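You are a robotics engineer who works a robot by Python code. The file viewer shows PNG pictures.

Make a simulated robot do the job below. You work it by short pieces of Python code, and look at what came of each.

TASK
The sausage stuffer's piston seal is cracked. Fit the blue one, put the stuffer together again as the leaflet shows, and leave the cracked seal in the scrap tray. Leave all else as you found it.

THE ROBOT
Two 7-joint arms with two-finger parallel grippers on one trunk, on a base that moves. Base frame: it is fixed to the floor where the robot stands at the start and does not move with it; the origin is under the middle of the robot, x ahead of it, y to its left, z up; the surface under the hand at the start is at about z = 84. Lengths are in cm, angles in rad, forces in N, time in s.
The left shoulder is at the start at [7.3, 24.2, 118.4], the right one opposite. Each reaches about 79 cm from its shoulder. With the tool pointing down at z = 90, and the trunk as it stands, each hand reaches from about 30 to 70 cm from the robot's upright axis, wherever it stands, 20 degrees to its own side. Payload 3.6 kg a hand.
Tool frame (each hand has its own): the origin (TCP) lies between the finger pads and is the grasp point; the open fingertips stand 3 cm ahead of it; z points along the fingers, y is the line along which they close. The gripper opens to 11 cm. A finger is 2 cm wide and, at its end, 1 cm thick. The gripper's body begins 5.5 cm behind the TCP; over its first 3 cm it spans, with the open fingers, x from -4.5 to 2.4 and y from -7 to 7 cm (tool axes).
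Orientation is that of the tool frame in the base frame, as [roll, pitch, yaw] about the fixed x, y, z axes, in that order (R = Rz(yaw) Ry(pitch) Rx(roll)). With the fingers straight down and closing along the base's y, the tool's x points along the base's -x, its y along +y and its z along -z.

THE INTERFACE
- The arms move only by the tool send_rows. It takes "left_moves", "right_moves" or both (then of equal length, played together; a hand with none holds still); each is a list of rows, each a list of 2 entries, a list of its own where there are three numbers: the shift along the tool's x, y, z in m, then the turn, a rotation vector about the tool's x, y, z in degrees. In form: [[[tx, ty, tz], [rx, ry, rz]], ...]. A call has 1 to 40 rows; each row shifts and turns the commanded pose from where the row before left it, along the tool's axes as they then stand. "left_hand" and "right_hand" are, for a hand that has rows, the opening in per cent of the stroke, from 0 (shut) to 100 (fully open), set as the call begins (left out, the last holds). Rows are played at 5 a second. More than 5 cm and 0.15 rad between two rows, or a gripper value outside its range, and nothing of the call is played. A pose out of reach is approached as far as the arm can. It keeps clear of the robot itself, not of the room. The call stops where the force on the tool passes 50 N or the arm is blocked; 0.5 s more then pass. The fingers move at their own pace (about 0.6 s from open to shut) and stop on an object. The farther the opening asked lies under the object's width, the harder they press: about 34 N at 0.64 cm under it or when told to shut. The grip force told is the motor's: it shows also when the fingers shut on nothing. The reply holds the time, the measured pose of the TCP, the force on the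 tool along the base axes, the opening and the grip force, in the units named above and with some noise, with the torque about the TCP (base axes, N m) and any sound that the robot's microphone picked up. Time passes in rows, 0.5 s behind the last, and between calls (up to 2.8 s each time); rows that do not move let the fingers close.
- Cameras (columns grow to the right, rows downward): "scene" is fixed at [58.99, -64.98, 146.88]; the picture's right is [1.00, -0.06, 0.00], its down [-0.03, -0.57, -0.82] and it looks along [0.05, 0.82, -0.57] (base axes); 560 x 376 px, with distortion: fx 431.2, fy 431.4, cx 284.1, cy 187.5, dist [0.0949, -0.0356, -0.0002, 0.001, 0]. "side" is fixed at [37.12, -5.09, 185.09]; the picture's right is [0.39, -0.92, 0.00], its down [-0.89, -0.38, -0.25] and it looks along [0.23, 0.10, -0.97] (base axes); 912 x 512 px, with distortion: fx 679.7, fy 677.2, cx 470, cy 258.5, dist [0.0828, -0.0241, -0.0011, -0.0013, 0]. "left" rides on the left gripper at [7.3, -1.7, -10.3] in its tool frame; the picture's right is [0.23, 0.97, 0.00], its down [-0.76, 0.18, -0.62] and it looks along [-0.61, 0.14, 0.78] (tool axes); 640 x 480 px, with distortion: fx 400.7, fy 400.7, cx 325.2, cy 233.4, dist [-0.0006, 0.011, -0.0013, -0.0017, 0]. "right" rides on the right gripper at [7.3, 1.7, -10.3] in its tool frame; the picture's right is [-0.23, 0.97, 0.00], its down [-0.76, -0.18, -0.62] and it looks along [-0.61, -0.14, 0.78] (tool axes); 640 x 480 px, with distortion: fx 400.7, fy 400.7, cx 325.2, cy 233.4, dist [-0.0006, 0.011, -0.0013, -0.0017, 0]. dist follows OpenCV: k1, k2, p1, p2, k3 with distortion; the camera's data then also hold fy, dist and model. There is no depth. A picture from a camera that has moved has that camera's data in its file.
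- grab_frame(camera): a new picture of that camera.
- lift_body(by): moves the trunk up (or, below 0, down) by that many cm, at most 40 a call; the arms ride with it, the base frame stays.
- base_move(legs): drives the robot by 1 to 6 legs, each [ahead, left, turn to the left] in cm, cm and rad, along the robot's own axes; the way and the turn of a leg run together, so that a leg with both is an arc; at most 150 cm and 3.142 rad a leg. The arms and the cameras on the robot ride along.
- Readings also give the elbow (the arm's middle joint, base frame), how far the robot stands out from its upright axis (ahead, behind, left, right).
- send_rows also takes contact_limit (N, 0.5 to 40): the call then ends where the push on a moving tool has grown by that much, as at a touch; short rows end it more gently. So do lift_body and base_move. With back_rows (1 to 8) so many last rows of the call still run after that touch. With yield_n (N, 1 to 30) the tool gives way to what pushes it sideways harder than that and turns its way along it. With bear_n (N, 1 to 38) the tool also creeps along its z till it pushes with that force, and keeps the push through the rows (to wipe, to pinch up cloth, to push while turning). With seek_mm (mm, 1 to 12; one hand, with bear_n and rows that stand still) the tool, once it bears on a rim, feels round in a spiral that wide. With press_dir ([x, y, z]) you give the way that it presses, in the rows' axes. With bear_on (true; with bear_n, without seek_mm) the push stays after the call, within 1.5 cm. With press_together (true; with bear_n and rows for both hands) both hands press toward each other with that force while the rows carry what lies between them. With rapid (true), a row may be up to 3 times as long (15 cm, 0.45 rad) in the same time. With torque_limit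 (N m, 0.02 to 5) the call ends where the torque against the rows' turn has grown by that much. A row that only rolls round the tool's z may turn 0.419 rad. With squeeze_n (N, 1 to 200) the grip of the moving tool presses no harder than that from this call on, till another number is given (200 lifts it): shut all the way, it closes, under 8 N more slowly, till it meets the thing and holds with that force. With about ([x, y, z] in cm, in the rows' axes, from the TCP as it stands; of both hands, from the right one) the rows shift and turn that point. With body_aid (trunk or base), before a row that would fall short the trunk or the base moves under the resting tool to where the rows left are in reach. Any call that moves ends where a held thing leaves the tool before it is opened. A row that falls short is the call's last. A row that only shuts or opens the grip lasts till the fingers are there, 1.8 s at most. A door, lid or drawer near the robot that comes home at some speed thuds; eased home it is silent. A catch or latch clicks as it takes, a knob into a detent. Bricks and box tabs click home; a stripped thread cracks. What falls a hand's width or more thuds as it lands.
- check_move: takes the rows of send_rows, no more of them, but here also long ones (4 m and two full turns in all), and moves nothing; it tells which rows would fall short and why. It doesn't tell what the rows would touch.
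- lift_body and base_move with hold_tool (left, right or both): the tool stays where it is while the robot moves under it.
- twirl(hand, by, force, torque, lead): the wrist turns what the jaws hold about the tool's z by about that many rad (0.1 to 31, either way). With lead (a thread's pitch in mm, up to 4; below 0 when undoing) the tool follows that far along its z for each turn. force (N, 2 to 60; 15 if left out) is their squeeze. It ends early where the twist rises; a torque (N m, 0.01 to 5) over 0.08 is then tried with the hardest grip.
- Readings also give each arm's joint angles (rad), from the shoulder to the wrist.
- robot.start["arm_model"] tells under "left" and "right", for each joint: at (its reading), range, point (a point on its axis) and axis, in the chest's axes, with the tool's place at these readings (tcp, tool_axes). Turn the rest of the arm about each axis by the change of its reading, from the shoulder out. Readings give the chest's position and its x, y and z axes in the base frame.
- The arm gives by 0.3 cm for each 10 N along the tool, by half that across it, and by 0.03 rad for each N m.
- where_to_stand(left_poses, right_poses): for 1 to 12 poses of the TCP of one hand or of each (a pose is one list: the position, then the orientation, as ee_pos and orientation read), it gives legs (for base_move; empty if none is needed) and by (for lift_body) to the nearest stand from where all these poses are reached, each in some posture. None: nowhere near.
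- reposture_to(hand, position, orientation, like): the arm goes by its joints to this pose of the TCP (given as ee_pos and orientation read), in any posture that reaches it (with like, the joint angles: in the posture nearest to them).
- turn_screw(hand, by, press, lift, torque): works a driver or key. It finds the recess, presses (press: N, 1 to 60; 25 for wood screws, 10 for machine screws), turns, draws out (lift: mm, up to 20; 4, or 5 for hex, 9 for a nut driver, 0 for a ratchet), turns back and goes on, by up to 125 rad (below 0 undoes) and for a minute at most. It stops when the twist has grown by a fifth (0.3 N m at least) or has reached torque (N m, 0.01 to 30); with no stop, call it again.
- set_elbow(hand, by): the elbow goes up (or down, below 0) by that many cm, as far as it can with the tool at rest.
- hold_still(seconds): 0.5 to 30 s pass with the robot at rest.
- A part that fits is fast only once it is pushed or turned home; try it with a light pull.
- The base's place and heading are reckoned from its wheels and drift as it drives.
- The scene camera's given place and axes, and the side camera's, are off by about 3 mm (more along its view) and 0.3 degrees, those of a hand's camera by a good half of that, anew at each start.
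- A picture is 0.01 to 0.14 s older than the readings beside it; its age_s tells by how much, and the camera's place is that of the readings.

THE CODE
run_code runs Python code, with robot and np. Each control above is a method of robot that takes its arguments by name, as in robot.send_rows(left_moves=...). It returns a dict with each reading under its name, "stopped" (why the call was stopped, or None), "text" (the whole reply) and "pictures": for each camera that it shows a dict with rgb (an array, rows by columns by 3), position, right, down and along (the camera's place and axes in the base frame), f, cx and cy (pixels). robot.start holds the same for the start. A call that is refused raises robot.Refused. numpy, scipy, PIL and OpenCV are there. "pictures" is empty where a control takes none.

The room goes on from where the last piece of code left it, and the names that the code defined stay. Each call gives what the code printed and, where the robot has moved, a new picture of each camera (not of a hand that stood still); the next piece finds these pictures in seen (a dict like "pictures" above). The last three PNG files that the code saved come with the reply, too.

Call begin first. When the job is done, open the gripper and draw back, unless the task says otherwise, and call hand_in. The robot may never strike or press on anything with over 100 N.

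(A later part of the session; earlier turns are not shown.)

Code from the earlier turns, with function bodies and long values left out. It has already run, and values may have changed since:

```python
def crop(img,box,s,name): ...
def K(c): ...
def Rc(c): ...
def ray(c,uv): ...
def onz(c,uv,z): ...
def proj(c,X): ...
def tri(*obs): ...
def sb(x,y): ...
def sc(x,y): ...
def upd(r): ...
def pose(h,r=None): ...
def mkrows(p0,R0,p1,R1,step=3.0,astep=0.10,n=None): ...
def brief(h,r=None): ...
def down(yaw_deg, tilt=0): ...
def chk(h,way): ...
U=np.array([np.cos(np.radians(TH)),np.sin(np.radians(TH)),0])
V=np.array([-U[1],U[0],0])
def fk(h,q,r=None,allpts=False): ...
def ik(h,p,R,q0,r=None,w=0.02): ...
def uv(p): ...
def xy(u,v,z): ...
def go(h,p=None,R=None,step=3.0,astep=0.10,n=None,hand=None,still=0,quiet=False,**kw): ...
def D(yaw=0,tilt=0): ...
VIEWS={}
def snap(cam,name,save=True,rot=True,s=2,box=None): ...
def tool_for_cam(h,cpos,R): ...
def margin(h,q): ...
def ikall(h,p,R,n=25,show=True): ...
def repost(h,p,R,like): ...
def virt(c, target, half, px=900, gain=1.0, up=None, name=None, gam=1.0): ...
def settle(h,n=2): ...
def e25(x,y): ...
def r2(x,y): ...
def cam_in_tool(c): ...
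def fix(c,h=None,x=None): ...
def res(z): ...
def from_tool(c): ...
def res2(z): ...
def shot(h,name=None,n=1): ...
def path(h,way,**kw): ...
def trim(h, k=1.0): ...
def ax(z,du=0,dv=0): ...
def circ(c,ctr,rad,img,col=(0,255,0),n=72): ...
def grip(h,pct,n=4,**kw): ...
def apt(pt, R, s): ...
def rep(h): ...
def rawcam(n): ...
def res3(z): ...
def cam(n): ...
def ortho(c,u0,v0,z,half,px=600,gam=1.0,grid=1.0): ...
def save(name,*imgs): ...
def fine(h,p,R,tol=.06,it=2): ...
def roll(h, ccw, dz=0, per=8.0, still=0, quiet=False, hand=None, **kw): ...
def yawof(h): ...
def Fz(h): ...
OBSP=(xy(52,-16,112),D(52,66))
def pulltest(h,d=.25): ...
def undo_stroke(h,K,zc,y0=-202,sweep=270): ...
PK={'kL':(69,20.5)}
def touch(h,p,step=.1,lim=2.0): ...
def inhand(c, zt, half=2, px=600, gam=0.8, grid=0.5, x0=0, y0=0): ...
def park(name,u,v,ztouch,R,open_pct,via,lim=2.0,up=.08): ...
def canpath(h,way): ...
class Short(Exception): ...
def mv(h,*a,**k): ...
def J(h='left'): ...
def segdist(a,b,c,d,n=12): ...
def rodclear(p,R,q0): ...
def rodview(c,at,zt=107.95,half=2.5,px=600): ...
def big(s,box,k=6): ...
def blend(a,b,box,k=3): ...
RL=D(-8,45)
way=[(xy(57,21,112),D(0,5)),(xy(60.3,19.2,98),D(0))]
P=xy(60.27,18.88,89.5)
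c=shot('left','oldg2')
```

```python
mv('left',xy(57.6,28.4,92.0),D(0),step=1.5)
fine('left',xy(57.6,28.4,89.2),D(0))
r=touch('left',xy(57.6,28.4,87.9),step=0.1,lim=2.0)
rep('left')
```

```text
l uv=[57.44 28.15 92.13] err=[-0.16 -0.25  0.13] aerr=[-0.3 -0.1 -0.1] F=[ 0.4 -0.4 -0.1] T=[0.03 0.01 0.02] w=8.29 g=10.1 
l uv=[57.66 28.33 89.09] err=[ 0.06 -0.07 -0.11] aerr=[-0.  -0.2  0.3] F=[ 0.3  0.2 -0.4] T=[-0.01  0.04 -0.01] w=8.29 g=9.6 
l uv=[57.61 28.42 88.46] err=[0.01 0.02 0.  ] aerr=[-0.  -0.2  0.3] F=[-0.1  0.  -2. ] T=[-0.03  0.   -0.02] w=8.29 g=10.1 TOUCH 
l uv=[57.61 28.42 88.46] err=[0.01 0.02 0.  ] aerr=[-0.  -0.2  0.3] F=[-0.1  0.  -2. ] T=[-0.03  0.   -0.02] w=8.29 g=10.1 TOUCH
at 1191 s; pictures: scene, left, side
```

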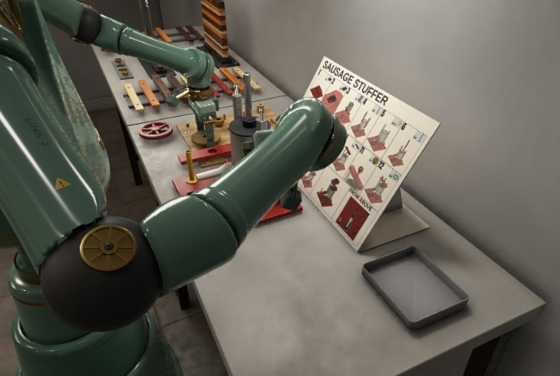

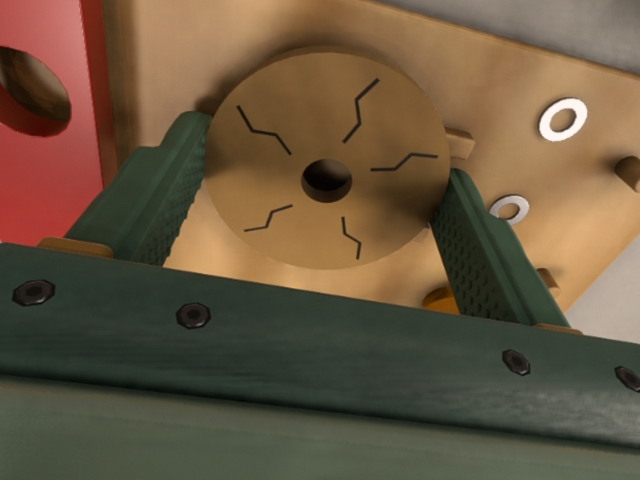

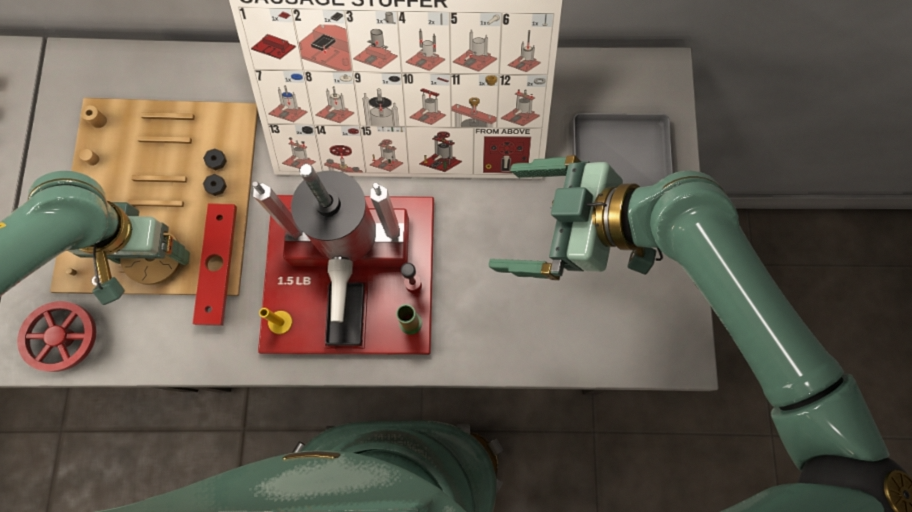

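```python
PK['old']=uv(pose('left')[0]).copy()
grip('left',88,5)
mv('left',xy(57.6,28.4,95),D(0),step=1.0)
mv('left',xy(56.58,18.9,95),D(0),step=1.5,hand=52)
fine('left',xy(56.58,18.9,95),D(0))
c=shot('left','bar2')
save('a',ortho(c,56.58,18.9,86.8,6,600,0.8),ortho(VIEWS['pk_bar'],56.58,18.9,86.8,6,600,0.8))
print(uv(VIEWS['pk_bar']['tool'][0]))
```

```text
l uv=[57.64 28.41 88.42] err=[ 0.04  0.01 -0.04] aerr=[ 0.  -0.2  0.3] F=[-1.1  0.4  0.6] T=[ 0.01 -0.02 -0.04] w=9.65 g=0.1 
l uv=[57.54 28.45 94.9 ] err=[-0.06  0.05 -0.1 ] aerr=[ 0.  -0.2  0.3] F=[-0.   1.   1.2] T=[ 0.03 -0.    0.  ] w=9.65 g=0.0 
l uv=[56.73 18.72 94.86] err=[ 0.15 -0.18 -0.14] aerr=[ 0.3 -0.2  0.4] F=[ 0.8  0.7 -0.6] T=[0.01 0.04 0.04] w=6.7 g=0.1 
l uv=[56.5  19.04 95.04] err=[-0.08  0.14  0.04] aerr=[-0.2  0.  -0.1] F=[0.  0.  0.1] T=[0.02 0.01 0.  ] w=5.7 g=0.1 
[56.603 19.024 92.255]
at 1199 s; pictures: scene, left, side, a.png
```

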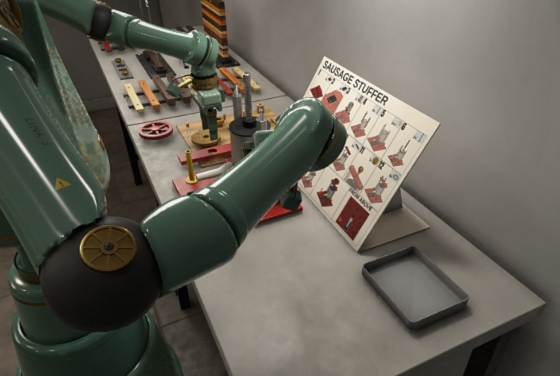

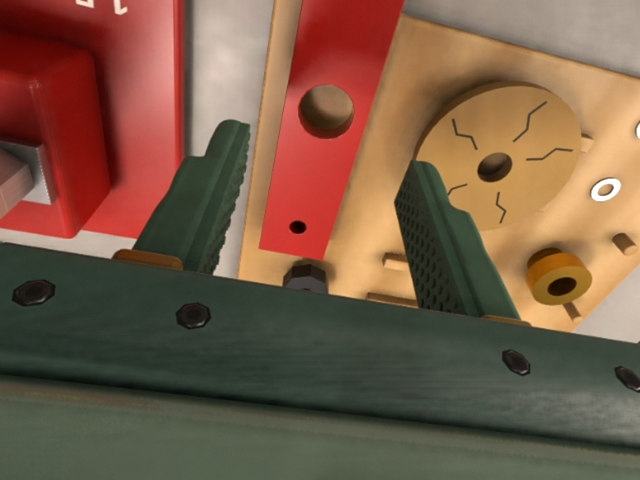

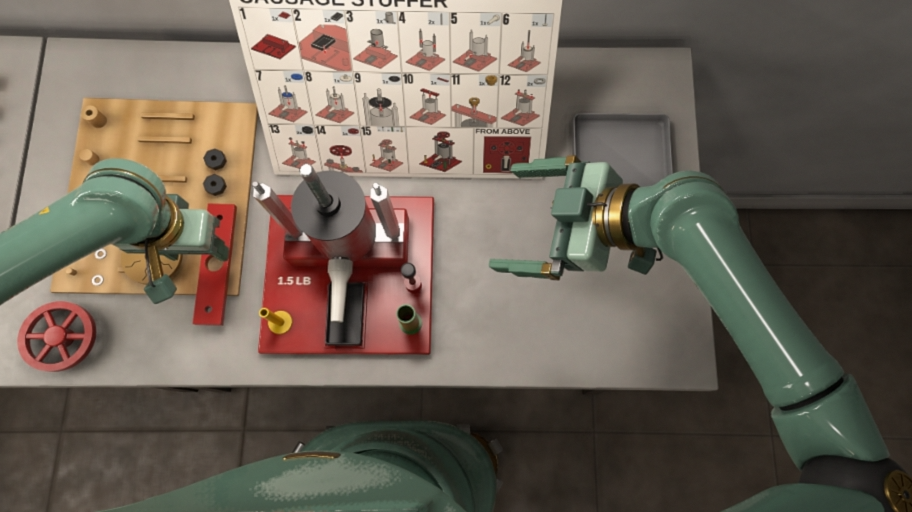

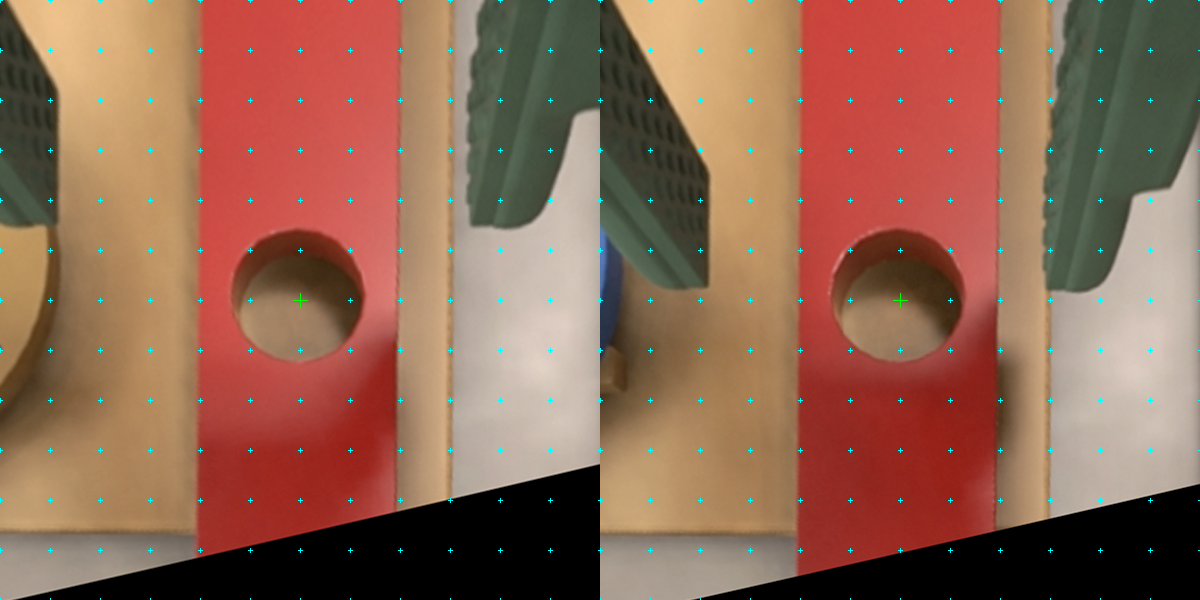

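```python
fine('left',xy(56.6,18.93,90.5),D(0))
mv('left',xy(56.6,18.93,88.8),D(0),step=0.4,contact_limit=4)
fine('left',xy(56.6,18.93,88.8),D(0))
grip('left',0,7,squeeze_n=30)
c=shot('left','barg2')
mv('left',xy(56.6,18.93,92),D(0),step=0.5)
c=shot('left','barh2')
save('a',blend(VIEWS['barh'],c,(200,0,460,320),3))
save('b',inhand(c,2.0,2.5),inhand(VIEWS['barh'],2.0,2.5),inhand(VIEWS['barg'],2.0,2.5))
```

```text
l uv=[56.72 19.01 90.49] err=[ 0.12  0.08 -0.01] aerr=[ 0.2 -0.2 -0.1] F=[ 0.5 -0.7 -0.3] T=[0.02 0.   0.  ] w=5.7 g=0.0 
l uv=[56.47 18.97 88.67] err=[-0.13  0.04 -0.13] aerr=[-0.2  0.1 -0.1] F=[ 0.6 -0.3 -0.2] T=[ 0.    0.01 -0.02] w=5.7 g=0.2 
l uv=[56.57 19.06 88.76] err=[-0.03  0.13 -0.04] aerr=[-0.2  0.1 -0.1] F=[-0.1  0.9 -0.6] T=[-0.01 -0.02 -0.01] w=5.7 g=0.1 
l uv=[56.57 19.06 88.81] err=[-0.03  0.13  0.01] aerr=[-0.2  0.1 -0.1] F=[ 0.9 -1.5  2.2] T=[ 0.03 -0.07 -0.02] w=3.96 g=30.6 
l uv=[56.72 19.09 91.98] err=[ 0.12  0.16 -0.02] aerr=[-0.2  0.2 -0.1] F=[-0.6  0.6 -5.7] T=[-0.01  0.01 -0.03] w=3.96 g=30.2
at 1211 s; pictures: scene, left, side, a.png, b.png
```

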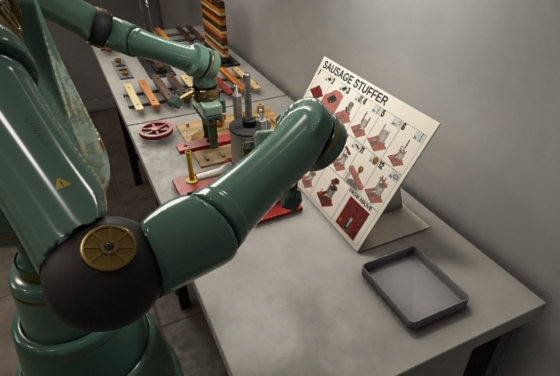

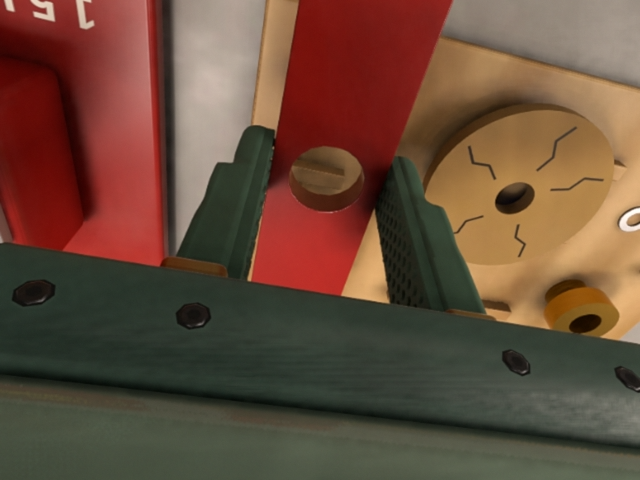

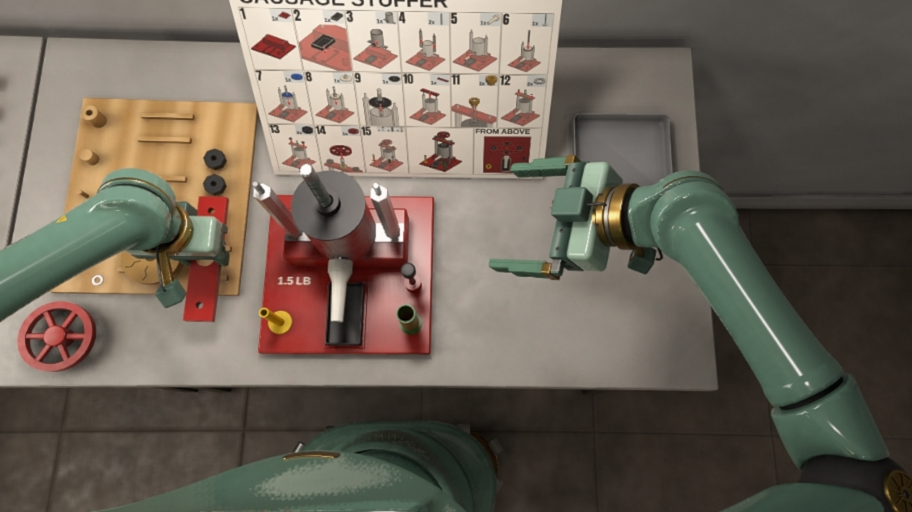

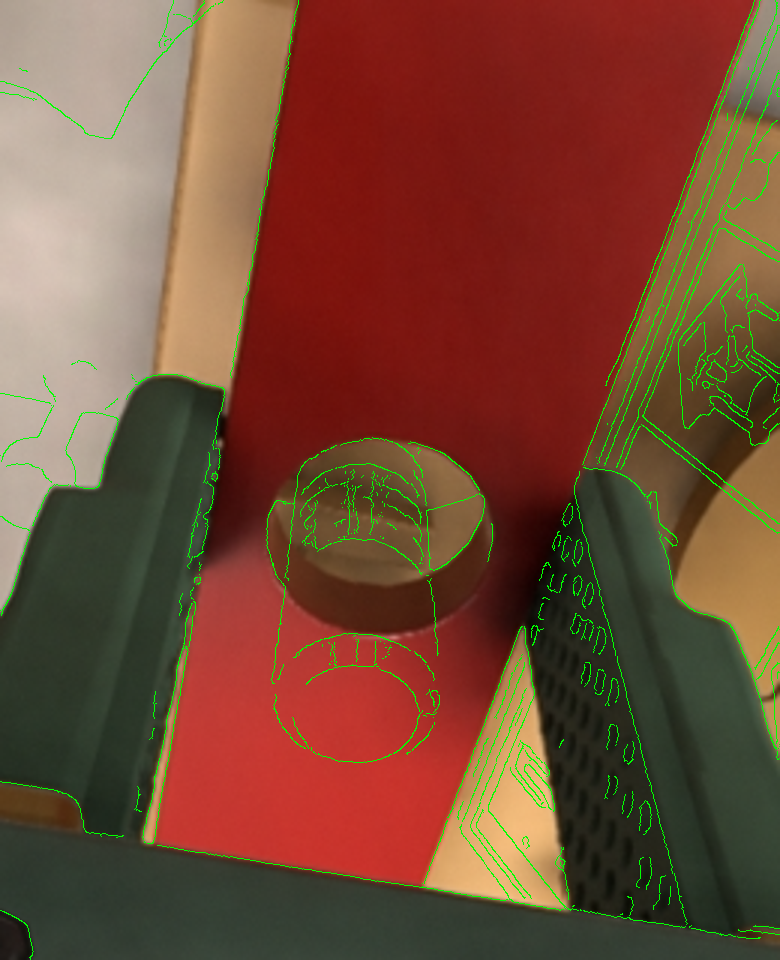

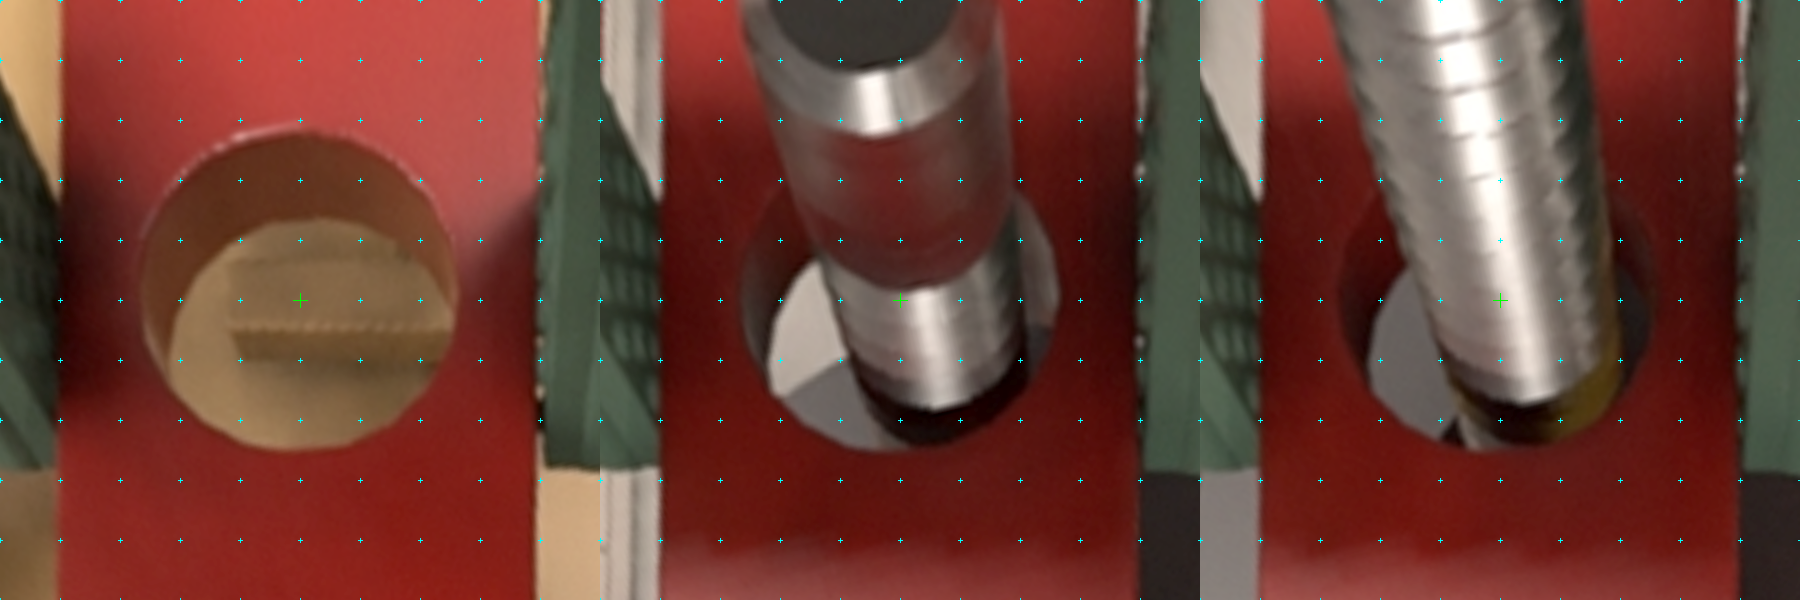

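```python
RB=D(-89.7)
way=[(xy(56.6,19,120.6),D(0)),(xy(58,12,120.6),RB),(xy(60.69,-0.56,120.6),RB)]
print(canpath('left',way))
print(canpath('right',[OBSP]))
path('left',way[:2],step=2.0)
print(J('left'))
path('left',way[2:],step=1.5)
fine('left',xy(60.69,-0.56,119.5),RB)
print(J('left'))
path('right',[OBSP])
c=shot('left','bar3'); cr=shot('right','bar3r')
```

```text
True
True
l uv=[ 58.08  12.07 120.61] err=[0.08 0.07 0.01] aerr=[-0.   0.3  0.1] F=[ 0.4  0.3 -5.7] T=[0.   0.01 0.04] w=3.96 g=30.0 
[ 1.46  0.55 -1.19  1.83  2.44 -2.42  0.58] elbow [ 46.  37. 131.] chest z 134.21
None
l uv=[ 60.87  -0.58 120.59] err=[ 0.18 -0.02 -0.01] aerr=[-0.   0.1  0.4] F=[ 0.3 -0.7 -5.3] T=[ 0.03 -0.   -0.03] w=3.96 g=30.1 
l uv=[ 60.75  -0.46 119.51] err=[0.06 0.1  0.01] aerr=[-0.2 -0.1 -0.3] F=[ 0.6 -0.2 -5.3] T=[ 0.02  0.02 -0.03] w=3.96 g=30.0 
[ 1.47  0.16 -1.23  1.49  2.28 -2.38  0.58] elbow [ 49.  25. 131.] chest z 134.19
None
r uv=[ 51.86 -15.97 112.06] err=[-0.14  0.03  0.06] aerr=[ 0.2  0.  -0.1] F=[ 0.4 -0.1 -0.3] T=[-0.02 -0.01  0.01] w=11.0 g=0.0
at 1226 s; pictures: scene, right, left, side
```

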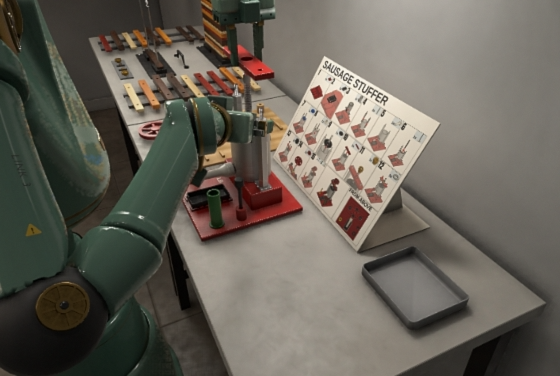

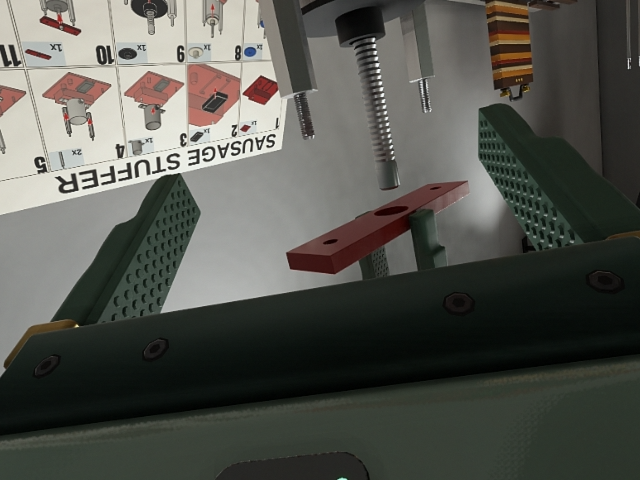

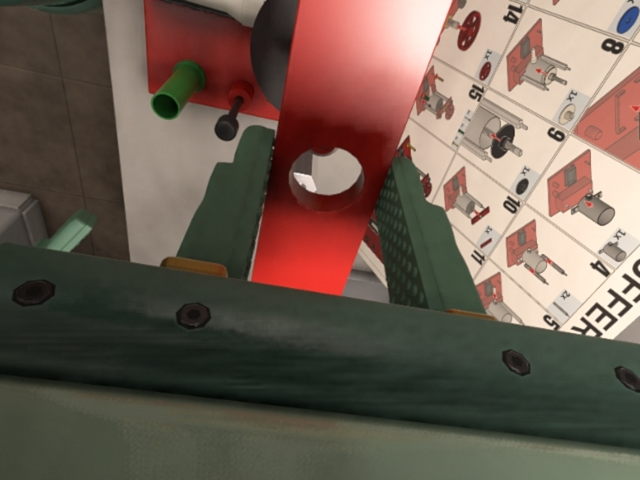

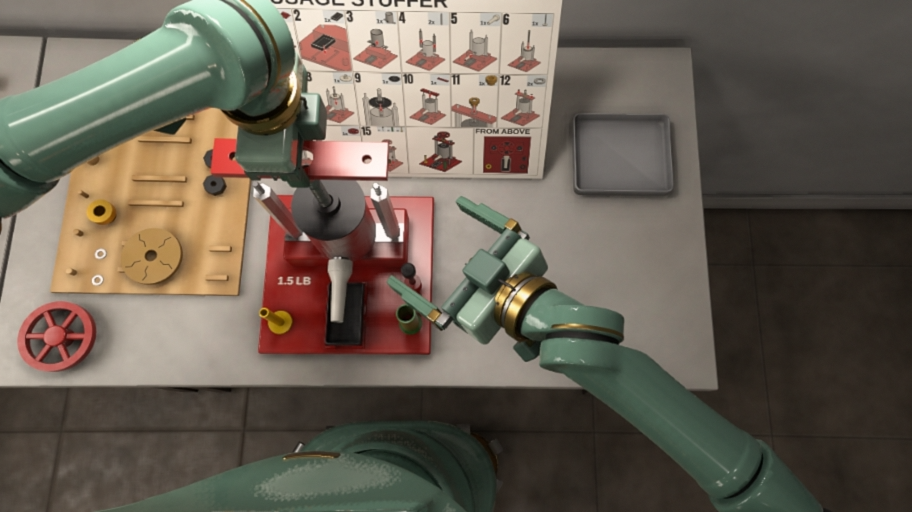

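```python
mv('left',xy(60.69,-0.56,116.0),RB,step=0.3,contact_limit=3)
mv('left',xy(60.69,-0.56,113.4),RB,step=0.4,contact_limit=3)
fine('left',xy(60.69,-0.56,113.3),RB)
c=shot('left','bar4'); cr=shot('right','bar4r')
save('a',virt(cr,xy(60.7,-7.6,110),3,600,gam=0.7),virt(cr,xy(60.62,6.41,110),3,600,gam=0.7))
save('b',blend(VIEWS['barh'],c,(200,0,460,320),3))
print(uv(VIEWS['barh']['tool'][0]),uv(VIEWS['barg']['tool'][0]),uv(c['tool'][0]))
```

```text
l uv=[ 60.87  -0.57 116.07] err=[ 0.18 -0.01  0.07] aerr=[-0.2 -0.1 -0.3] F=[ 1.  -0.4 -5.6] T=[-0.03  0.03  0.03] w=3.96 g=30.7 
l uv=[ 60.83  -0.53 113.36] err=[ 0.14  0.03 -0.04] aerr=[-0.2 -0.1 -0.3] F=[-0.3  1.1 -5.4] T=[-0.03 -0.01 -0.05] w=3.96 g=29.7 
l uv=[ 60.75  -0.73 113.18] err=[ 0.06 -0.17 -0.12] aerr=[-0.1 -0.1  0.3] F=[ 0.3  0.5 -5.6] T=[-0.02  0.02 -0.02] w=3.96 g=29.5 
Traceback (most recent call last):
  File "code104", line 5, in <module>
    save('a',virt(cr,xy(60.7,-7.6,110),3,600,gam=0.7),virt(cr,xy(60.62,6.41,110),3,600,gam=0.7))
    ~~~~^^^^^^^^^^^^^^^^^^^^^^^^^^^^^^^^^^^^^^^^^^^^^^^^^^^^^^^^^^^^^^^^^^^^^^^^^^^^^^^^^^^^^^^^
  File "code27", line 18, in save
    def save(name,*imgs): Image.fromarray(np.hstack(imgs)).save(name+'.png')
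                          ~~~~~~~~~~~~~~~^^^^^^^^^^^^^^^^^
TypeError: Cannot handle this data type: (1, 1), |O
at 1234 s; pictures: scene, left, side
```

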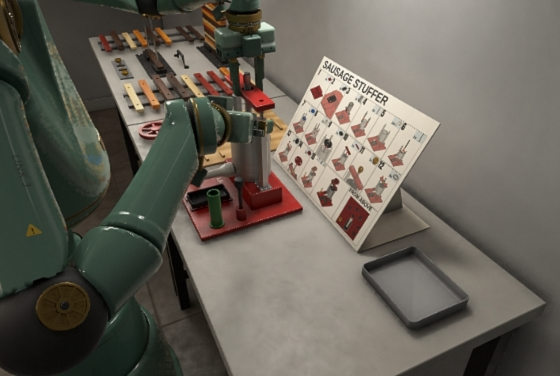

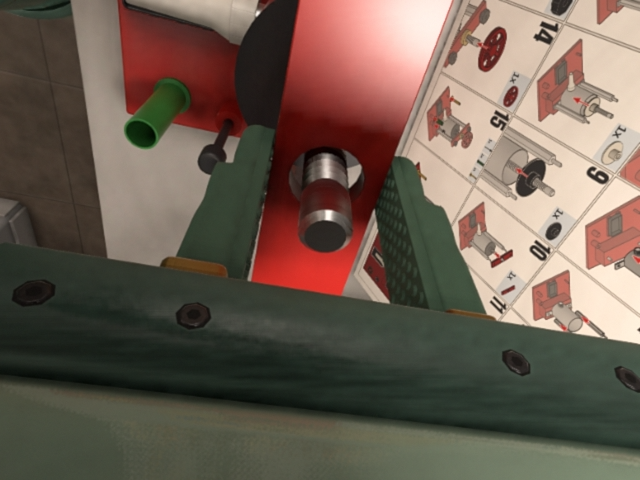

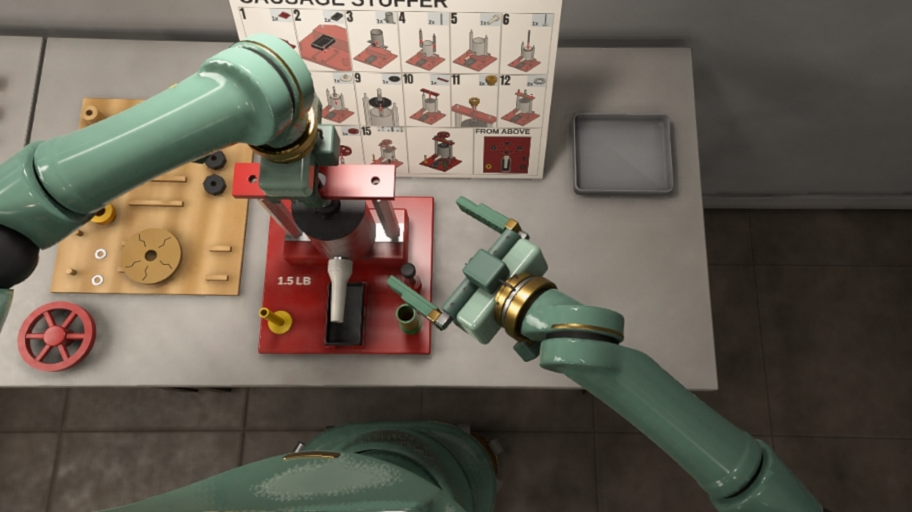

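```python
v1=virt(cr,xy(60.7,-7.6,110),3,600,gam=0.7)
print(type(v1), v1.keys() if isinstance(v1,dict) else None)
def vi(c,t,half,px=600,gam=0.7):
    r=virt(c,t,half,px,gam=gam)
    return r['rgb'] if isinstance(r,dict) else r
save('a',vi(cr,xy(60.7,-7.6,110),3),vi(cr,xy(60.62,6.41,110),3))
save('b',blend(VIEWS['barh'],c,(200,0,460,320),3))
print(uv(VIEWS['barh']['tool'][0]),uv(VIEWS['barg']['tool'][0]),uv(c['tool'][0]))
def yw(R): 
    y=R[:,1]; return np.degrees(np.arctan2(-(y@U),(y@V)))
print([yw(VIEWS[k]['tool'][1]) for k in ['barg','barh','bar4']])
```

```text
<class 'dict'> dict_keys(['position', 'right', 'down', 'along', 'f', 'fy', 'cx', 'cy', 'dist', 'rgb'])
[ 60.824  -0.551 113.285] [ 60.69   -0.541 110.342] [ 60.681  -0.643 113.222]
Traceback (most recent call last):
  File "code105", line 11, in <module>
    print([yw(VIEWS[k]['tool'][1]) for k in ['barg','barh','bar4']])
           ~~^^^^^^^^^^^^^^^^^^^^^
  File "code105", line 10, in yw
    y=R[:,1]; return np.degrees(np.arctan2(-(y@U),(y@V)))
      ~^^^^^
TypeError: Single rotation is not subscriptable.
at 1234 s; pictures: a.png, b.png
```

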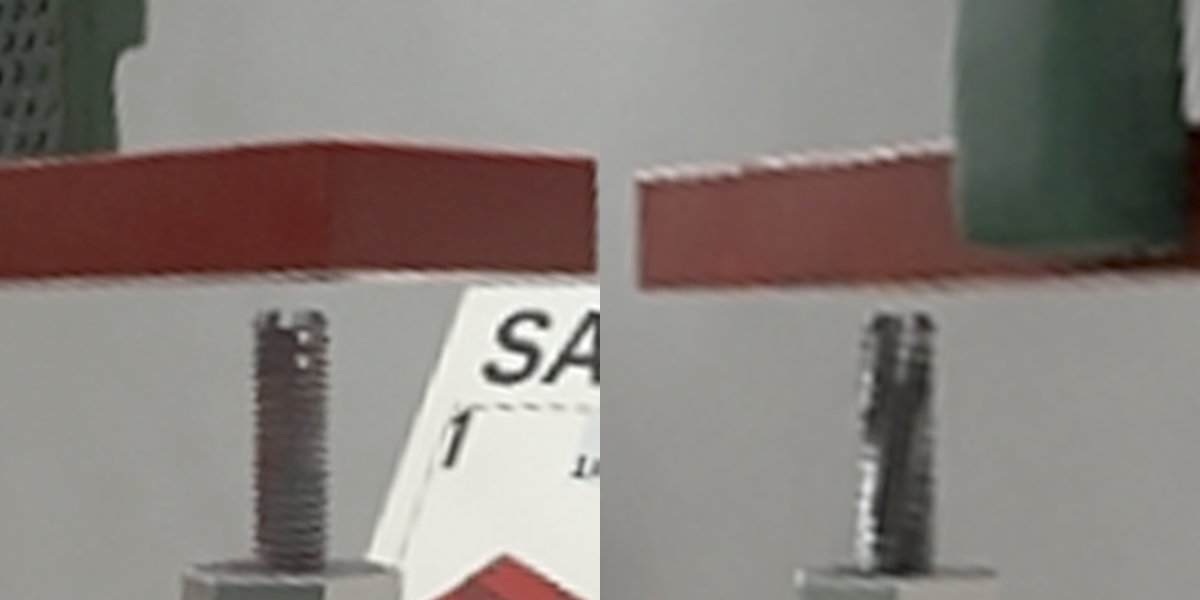

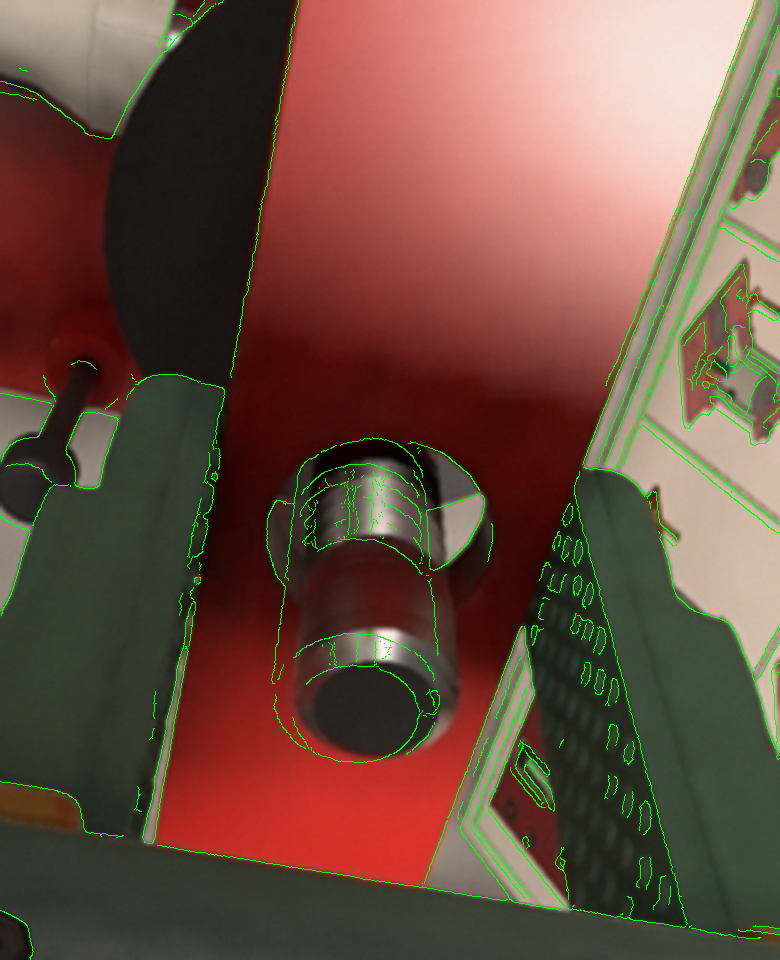

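```python
def yw(R):
    y=R.as_matrix()[:,1]; return np.degrees(np.arctan2(-(y@U),(y@V)))
print([yw(VIEWS[k]['tool'][1]) for k in ['barg','barh','bar4']])
mv('left',xy(60.69,-0.54,113.2),RB,step=0.1,still=1)
r=touch('left',xy(60.69,-0.54,112.0),step=0.1,lim=3.0)
c=shot('left','bar5'); cr=shot('right','bar5r')
print(uv(c['tool'][0]),yw(c['tool'][1]))
save('a',vi(cr,xy(60.7,-7.6,110),3),vi(cr,xy(60.62,6.41,110),3))
```

```text
[np.float64(-89.36814170007138), np.float64(-89.3775621176319), np.float64(-89.41106454751633)]
l uv=[ 60.77  -0.53 113.14] err=[ 0.08  0.01 -0.06] aerr=[-0.1 -0.1  0.3] F=[-0.8 -0.  -5.3] T=[ 0.03 -0.01  0.01] w=3.96 g=29.7 
l uv=[ 60.7   -0.67 112.02] err=[ 0.01 -0.13  0.02] aerr=[-0.1 -0.1  0.3] F=[-0.5  0.7 -5.4] T=[0.   0.   0.03] w=3.96 g=30.2 
[ 60.682  -0.633 111.989] -89.43591513831963
at 1239 s; pictures: scene, left, side, a.png
```

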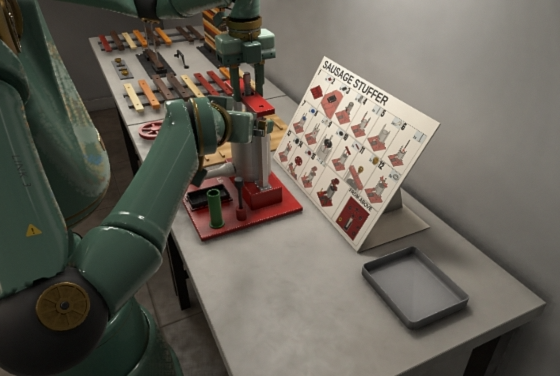

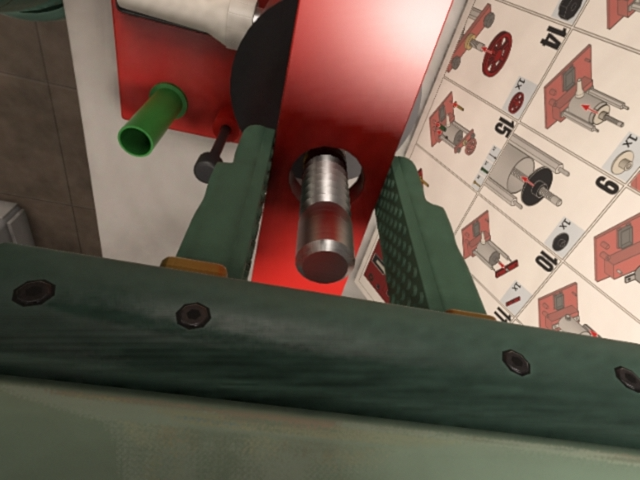

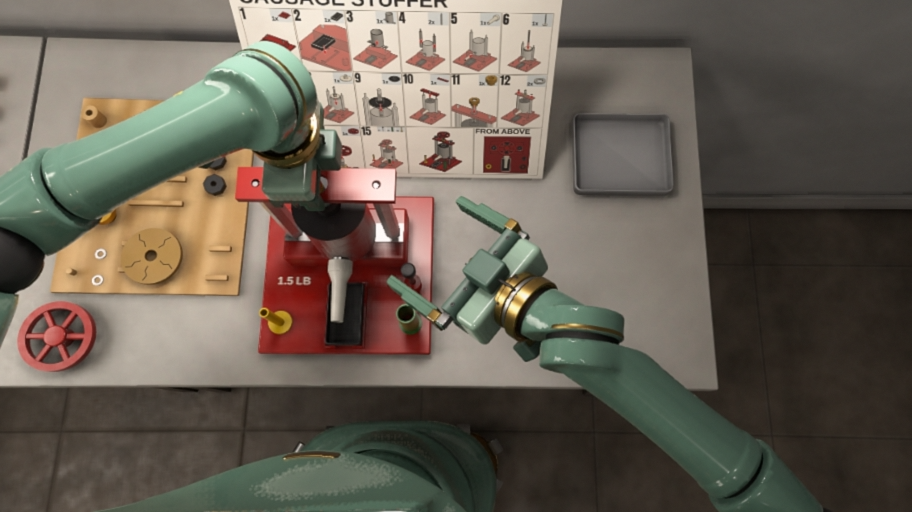

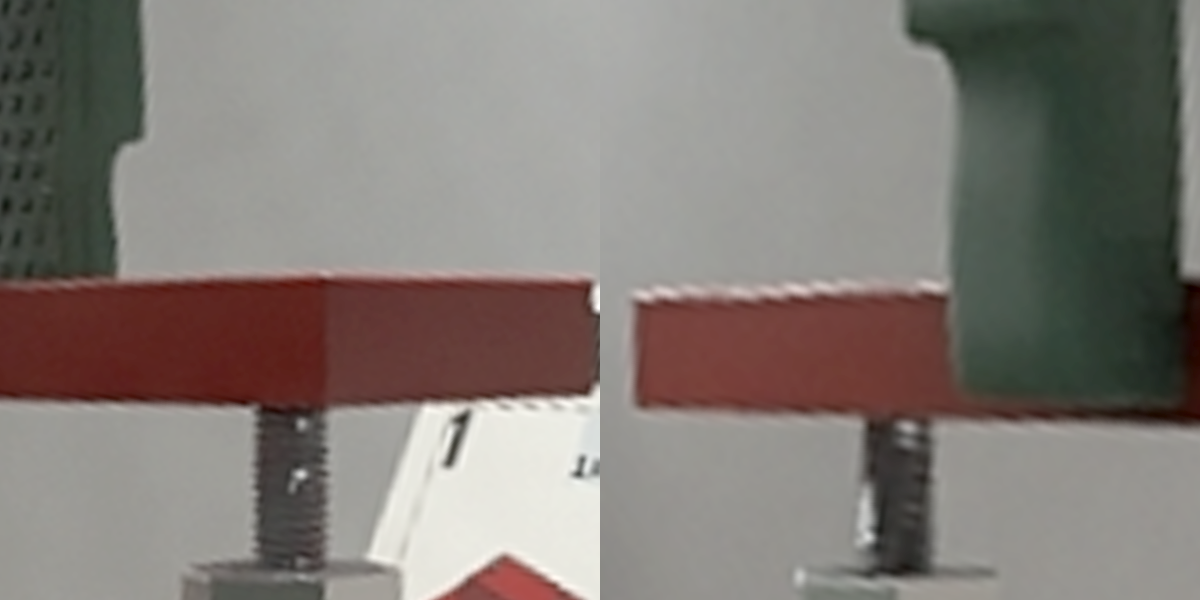

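```python
r=touch('left',xy(60.69,-0.54,110.0),step=0.1,lim=8.0)
c=shot('left','bar6'); cr=shot('right','bar6r')
print(uv(c['tool'][0]),yw(c['tool'][1]))
save('a',vi(cr,xy(60.7,-7.6,108.5),3),vi(cr,xy(60.62,6.41,108.5),3))
```

```text
l uv=[ 60.76  -0.54 110.39] err=[0.07 0.   0.  ] aerr=[ 0.1 -0.   0.4] F=[ 1.3 -0.9 -4.5] T=[-0.01  0.    0.  ] w=3.96 g=29.9 TOUCH 
[ 60.656  -0.53  110.37 ] -89.41269525201375
at 1245 s; pictures: scene, left, side, a.png
```

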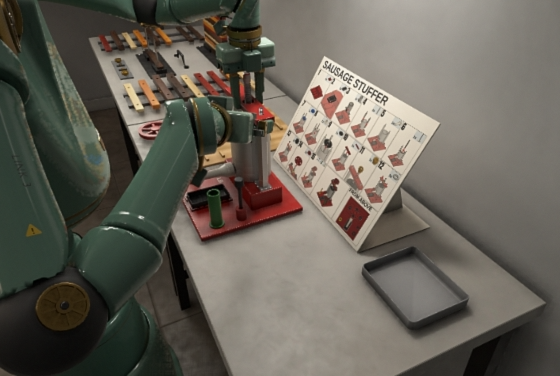

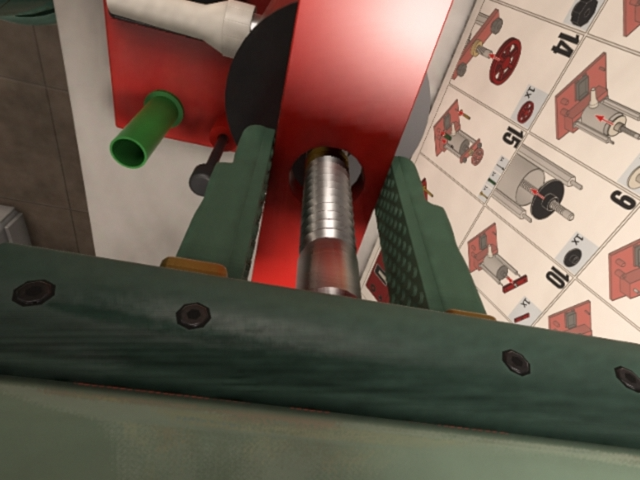

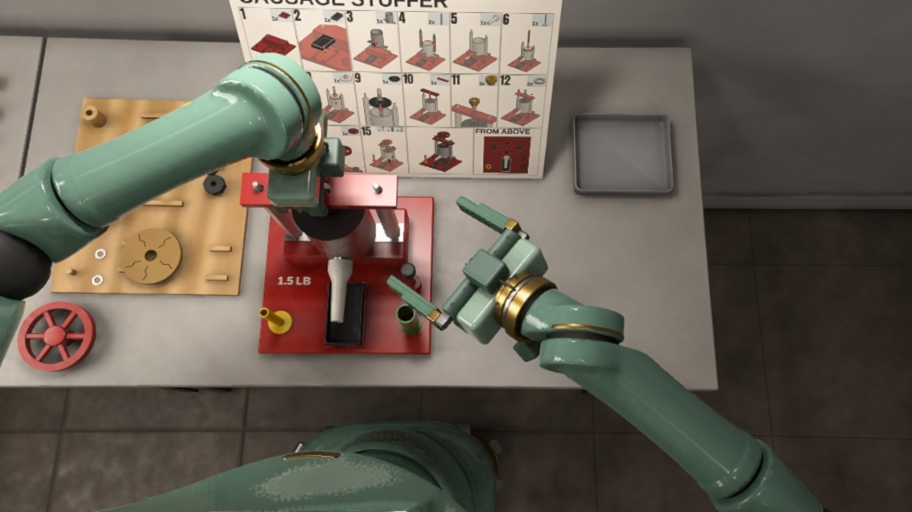

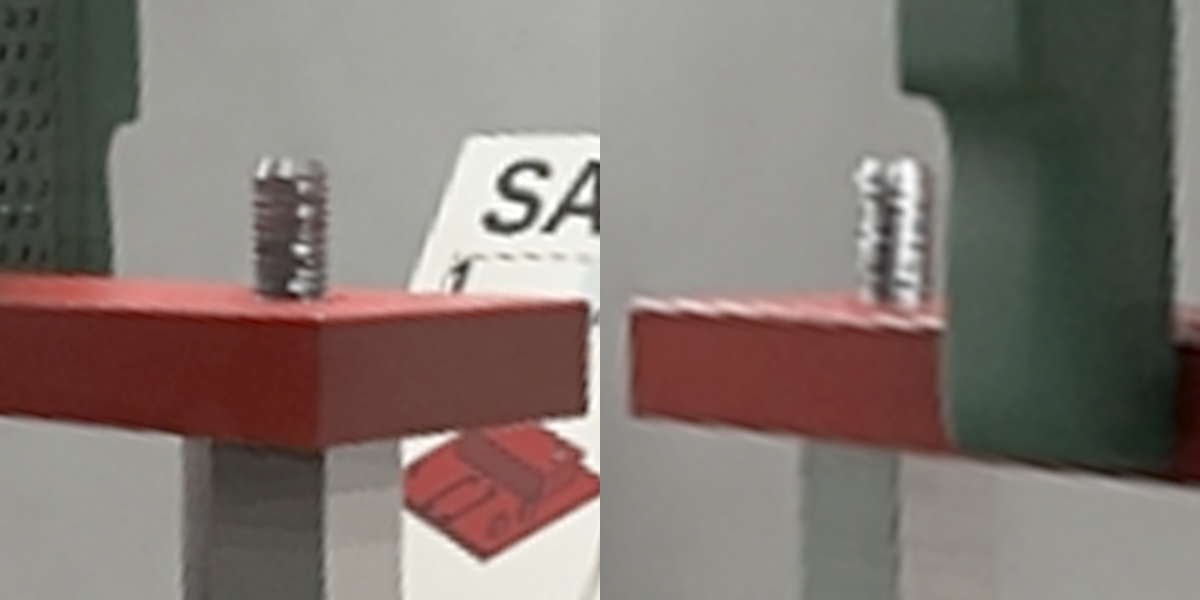

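```python
for z in [110.3,110.2,110.1]:
    mv('left',xy(60.69,-0.54,z),RB,step=0.1,still=2)
    if Fz('left')>8: break
mv('left',xy(60.69,-0.54,110.3),RB,step=0.1,still=1)
grip('left',52,5)
c=shot('left','bar7')
mv('left',xy(60.69,-0.54,120.5),RB,step=1.0)
c=shot('left','bar8')
save('a',ortho(c,60.66,-0.6,108.4,4,600,0.7))
```

```text
l uv=[ 60.64  -0.61 110.37] err=[-0.05 -0.07  0.07] aerr=[0.1 0.  0.2] F=[-1.   1.3 -2.8] T=[0.02 0.07 0.01] w=3.96 g=29.4 
l uv=[ 60.63  -0.61 110.37] err=[-0.06 -0.07  0.17] aerr=[ 0.1 -0.1  0.2] F=[ 0.9 -0.7  1.3] T=[0.02 0.07 0.  ] w=3.96 g=29.7 
l uv=[ 60.62  -0.61 110.37] err=[-0.07 -0.07  0.27] aerr=[ 0.1 -0.   0.4] F=[0.1 0.1 2.1] T=[0.15 0.04 0.05] w=3.96 g=29.5 
l uv=[ 60.62  -0.61 110.37] err=[-0.07 -0.07  0.07] aerr=[0.1 0.  0.4] F=[-0.9  0.2 -4.1] T=[-0.01  0.01 -0.01] w=3.96 g=30.1 
l uv=[ 60.69  -0.75 110.31] err=[ 0.   -0.21  0.01] aerr=[0.1 0.  0.2] F=[ 1.2 -0.1 -0.8] T=[-0.02  0.01 -0.05] w=5.64 g=0.1 
l uv=[ 60.7  -0.6 120.6] err=[ 0.01 -0.06  0.1 ] aerr=[ 0.1 -0.   0.4] F=[-0.3  0.1 -0.2] T=[ 0.01 -0.03 -0.01] w=5.64 g=0.1
at 1253 s; pictures: scene, left, side, a.png
```

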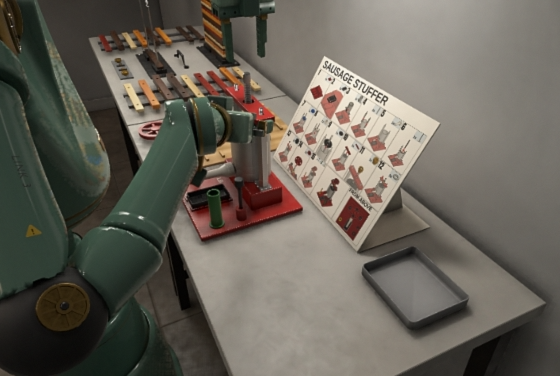

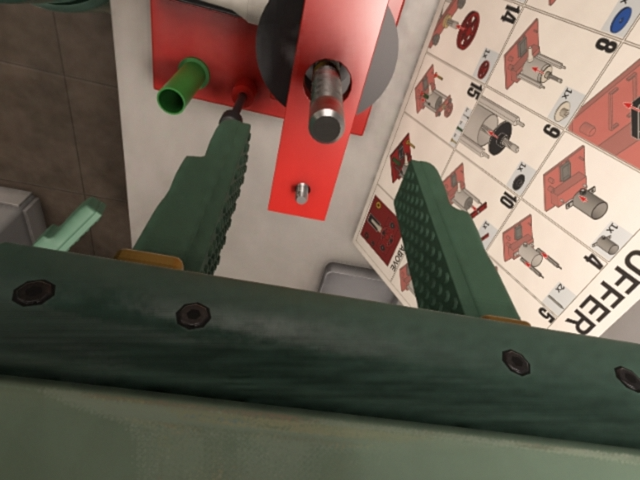

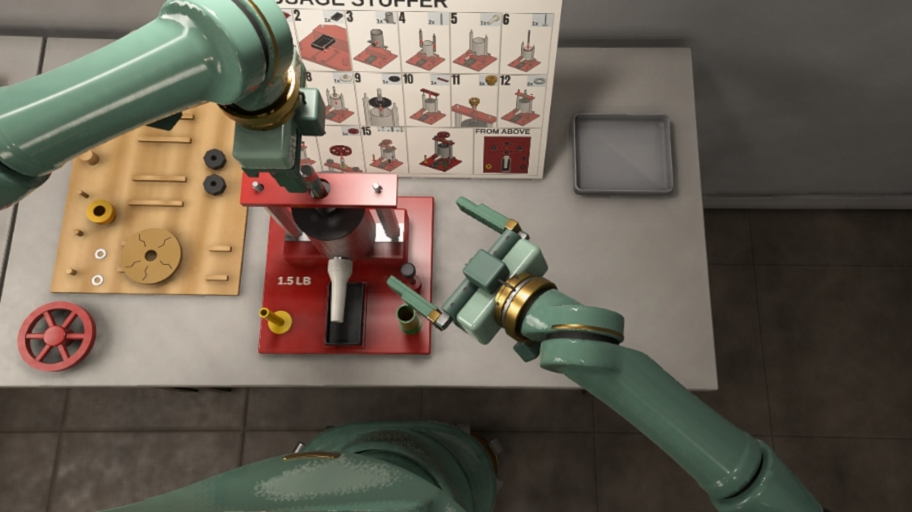

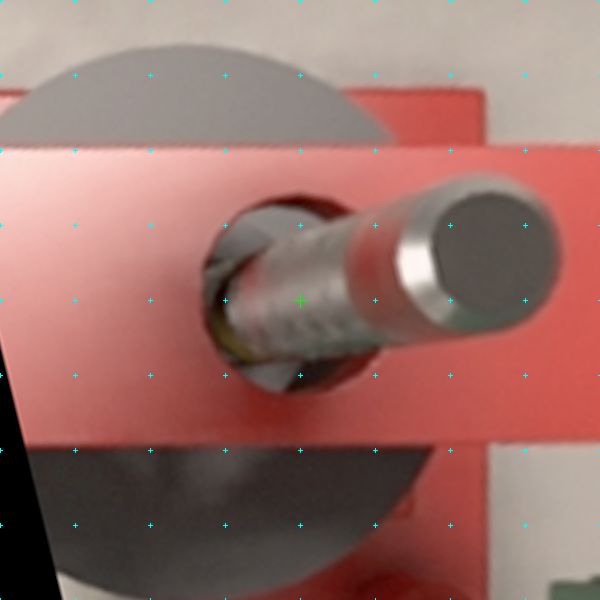

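```python
save('r',ortho(VIEWS['bar8'],60.66,-0.6,114.5,2,500,0.7,0.5))
way=[(xy(60,14,120.5),D(-45)),(xy(63,30,108),D(0)),(xy(64.42,36.17,94),D(0))]
print(canpath('left',way))
path('left',way,hand=42)
fine('left',xy(64.42,36.17,93),D(0))
print(J('left'))
c=shot('left','bush2')
print(uv(VIEWS['pk_bush']['tool'][0]))
save('a',ortho(c,64.42,36.17,87.15,3,600,0.8,0.5),ortho(VIEWS['pk_bush'],64.42,36.17,87.15,3,600,0.8,0.5))
```

```text
True
l uv=[64.36 36.32 94.37] err=[-0.06  0.15  0.37] aerr=[0.2 0.  0.1] F=[0.  0.  0.1] T=[ 0.   -0.02  0.01] w=4.58 g=0.1 
l uv=[64.56 36.28 93.12] err=[0.14 0.11 0.12] aerr=[ 0.3 -0.1  0.1] F=[-0.1  0.7  0. ] T=[-0.03 -0.03 -0.02] w=4.58 g=0.0 
[ 1.    0.8  -1.26  1.19  1.67 -1.53  0.8 ] elbow [ 38.  43. 121.] chest z 134.17
None
[64.317 36.164 92.863]
at 1262 s; pictures: scene, left, side, r.png, a.png
```

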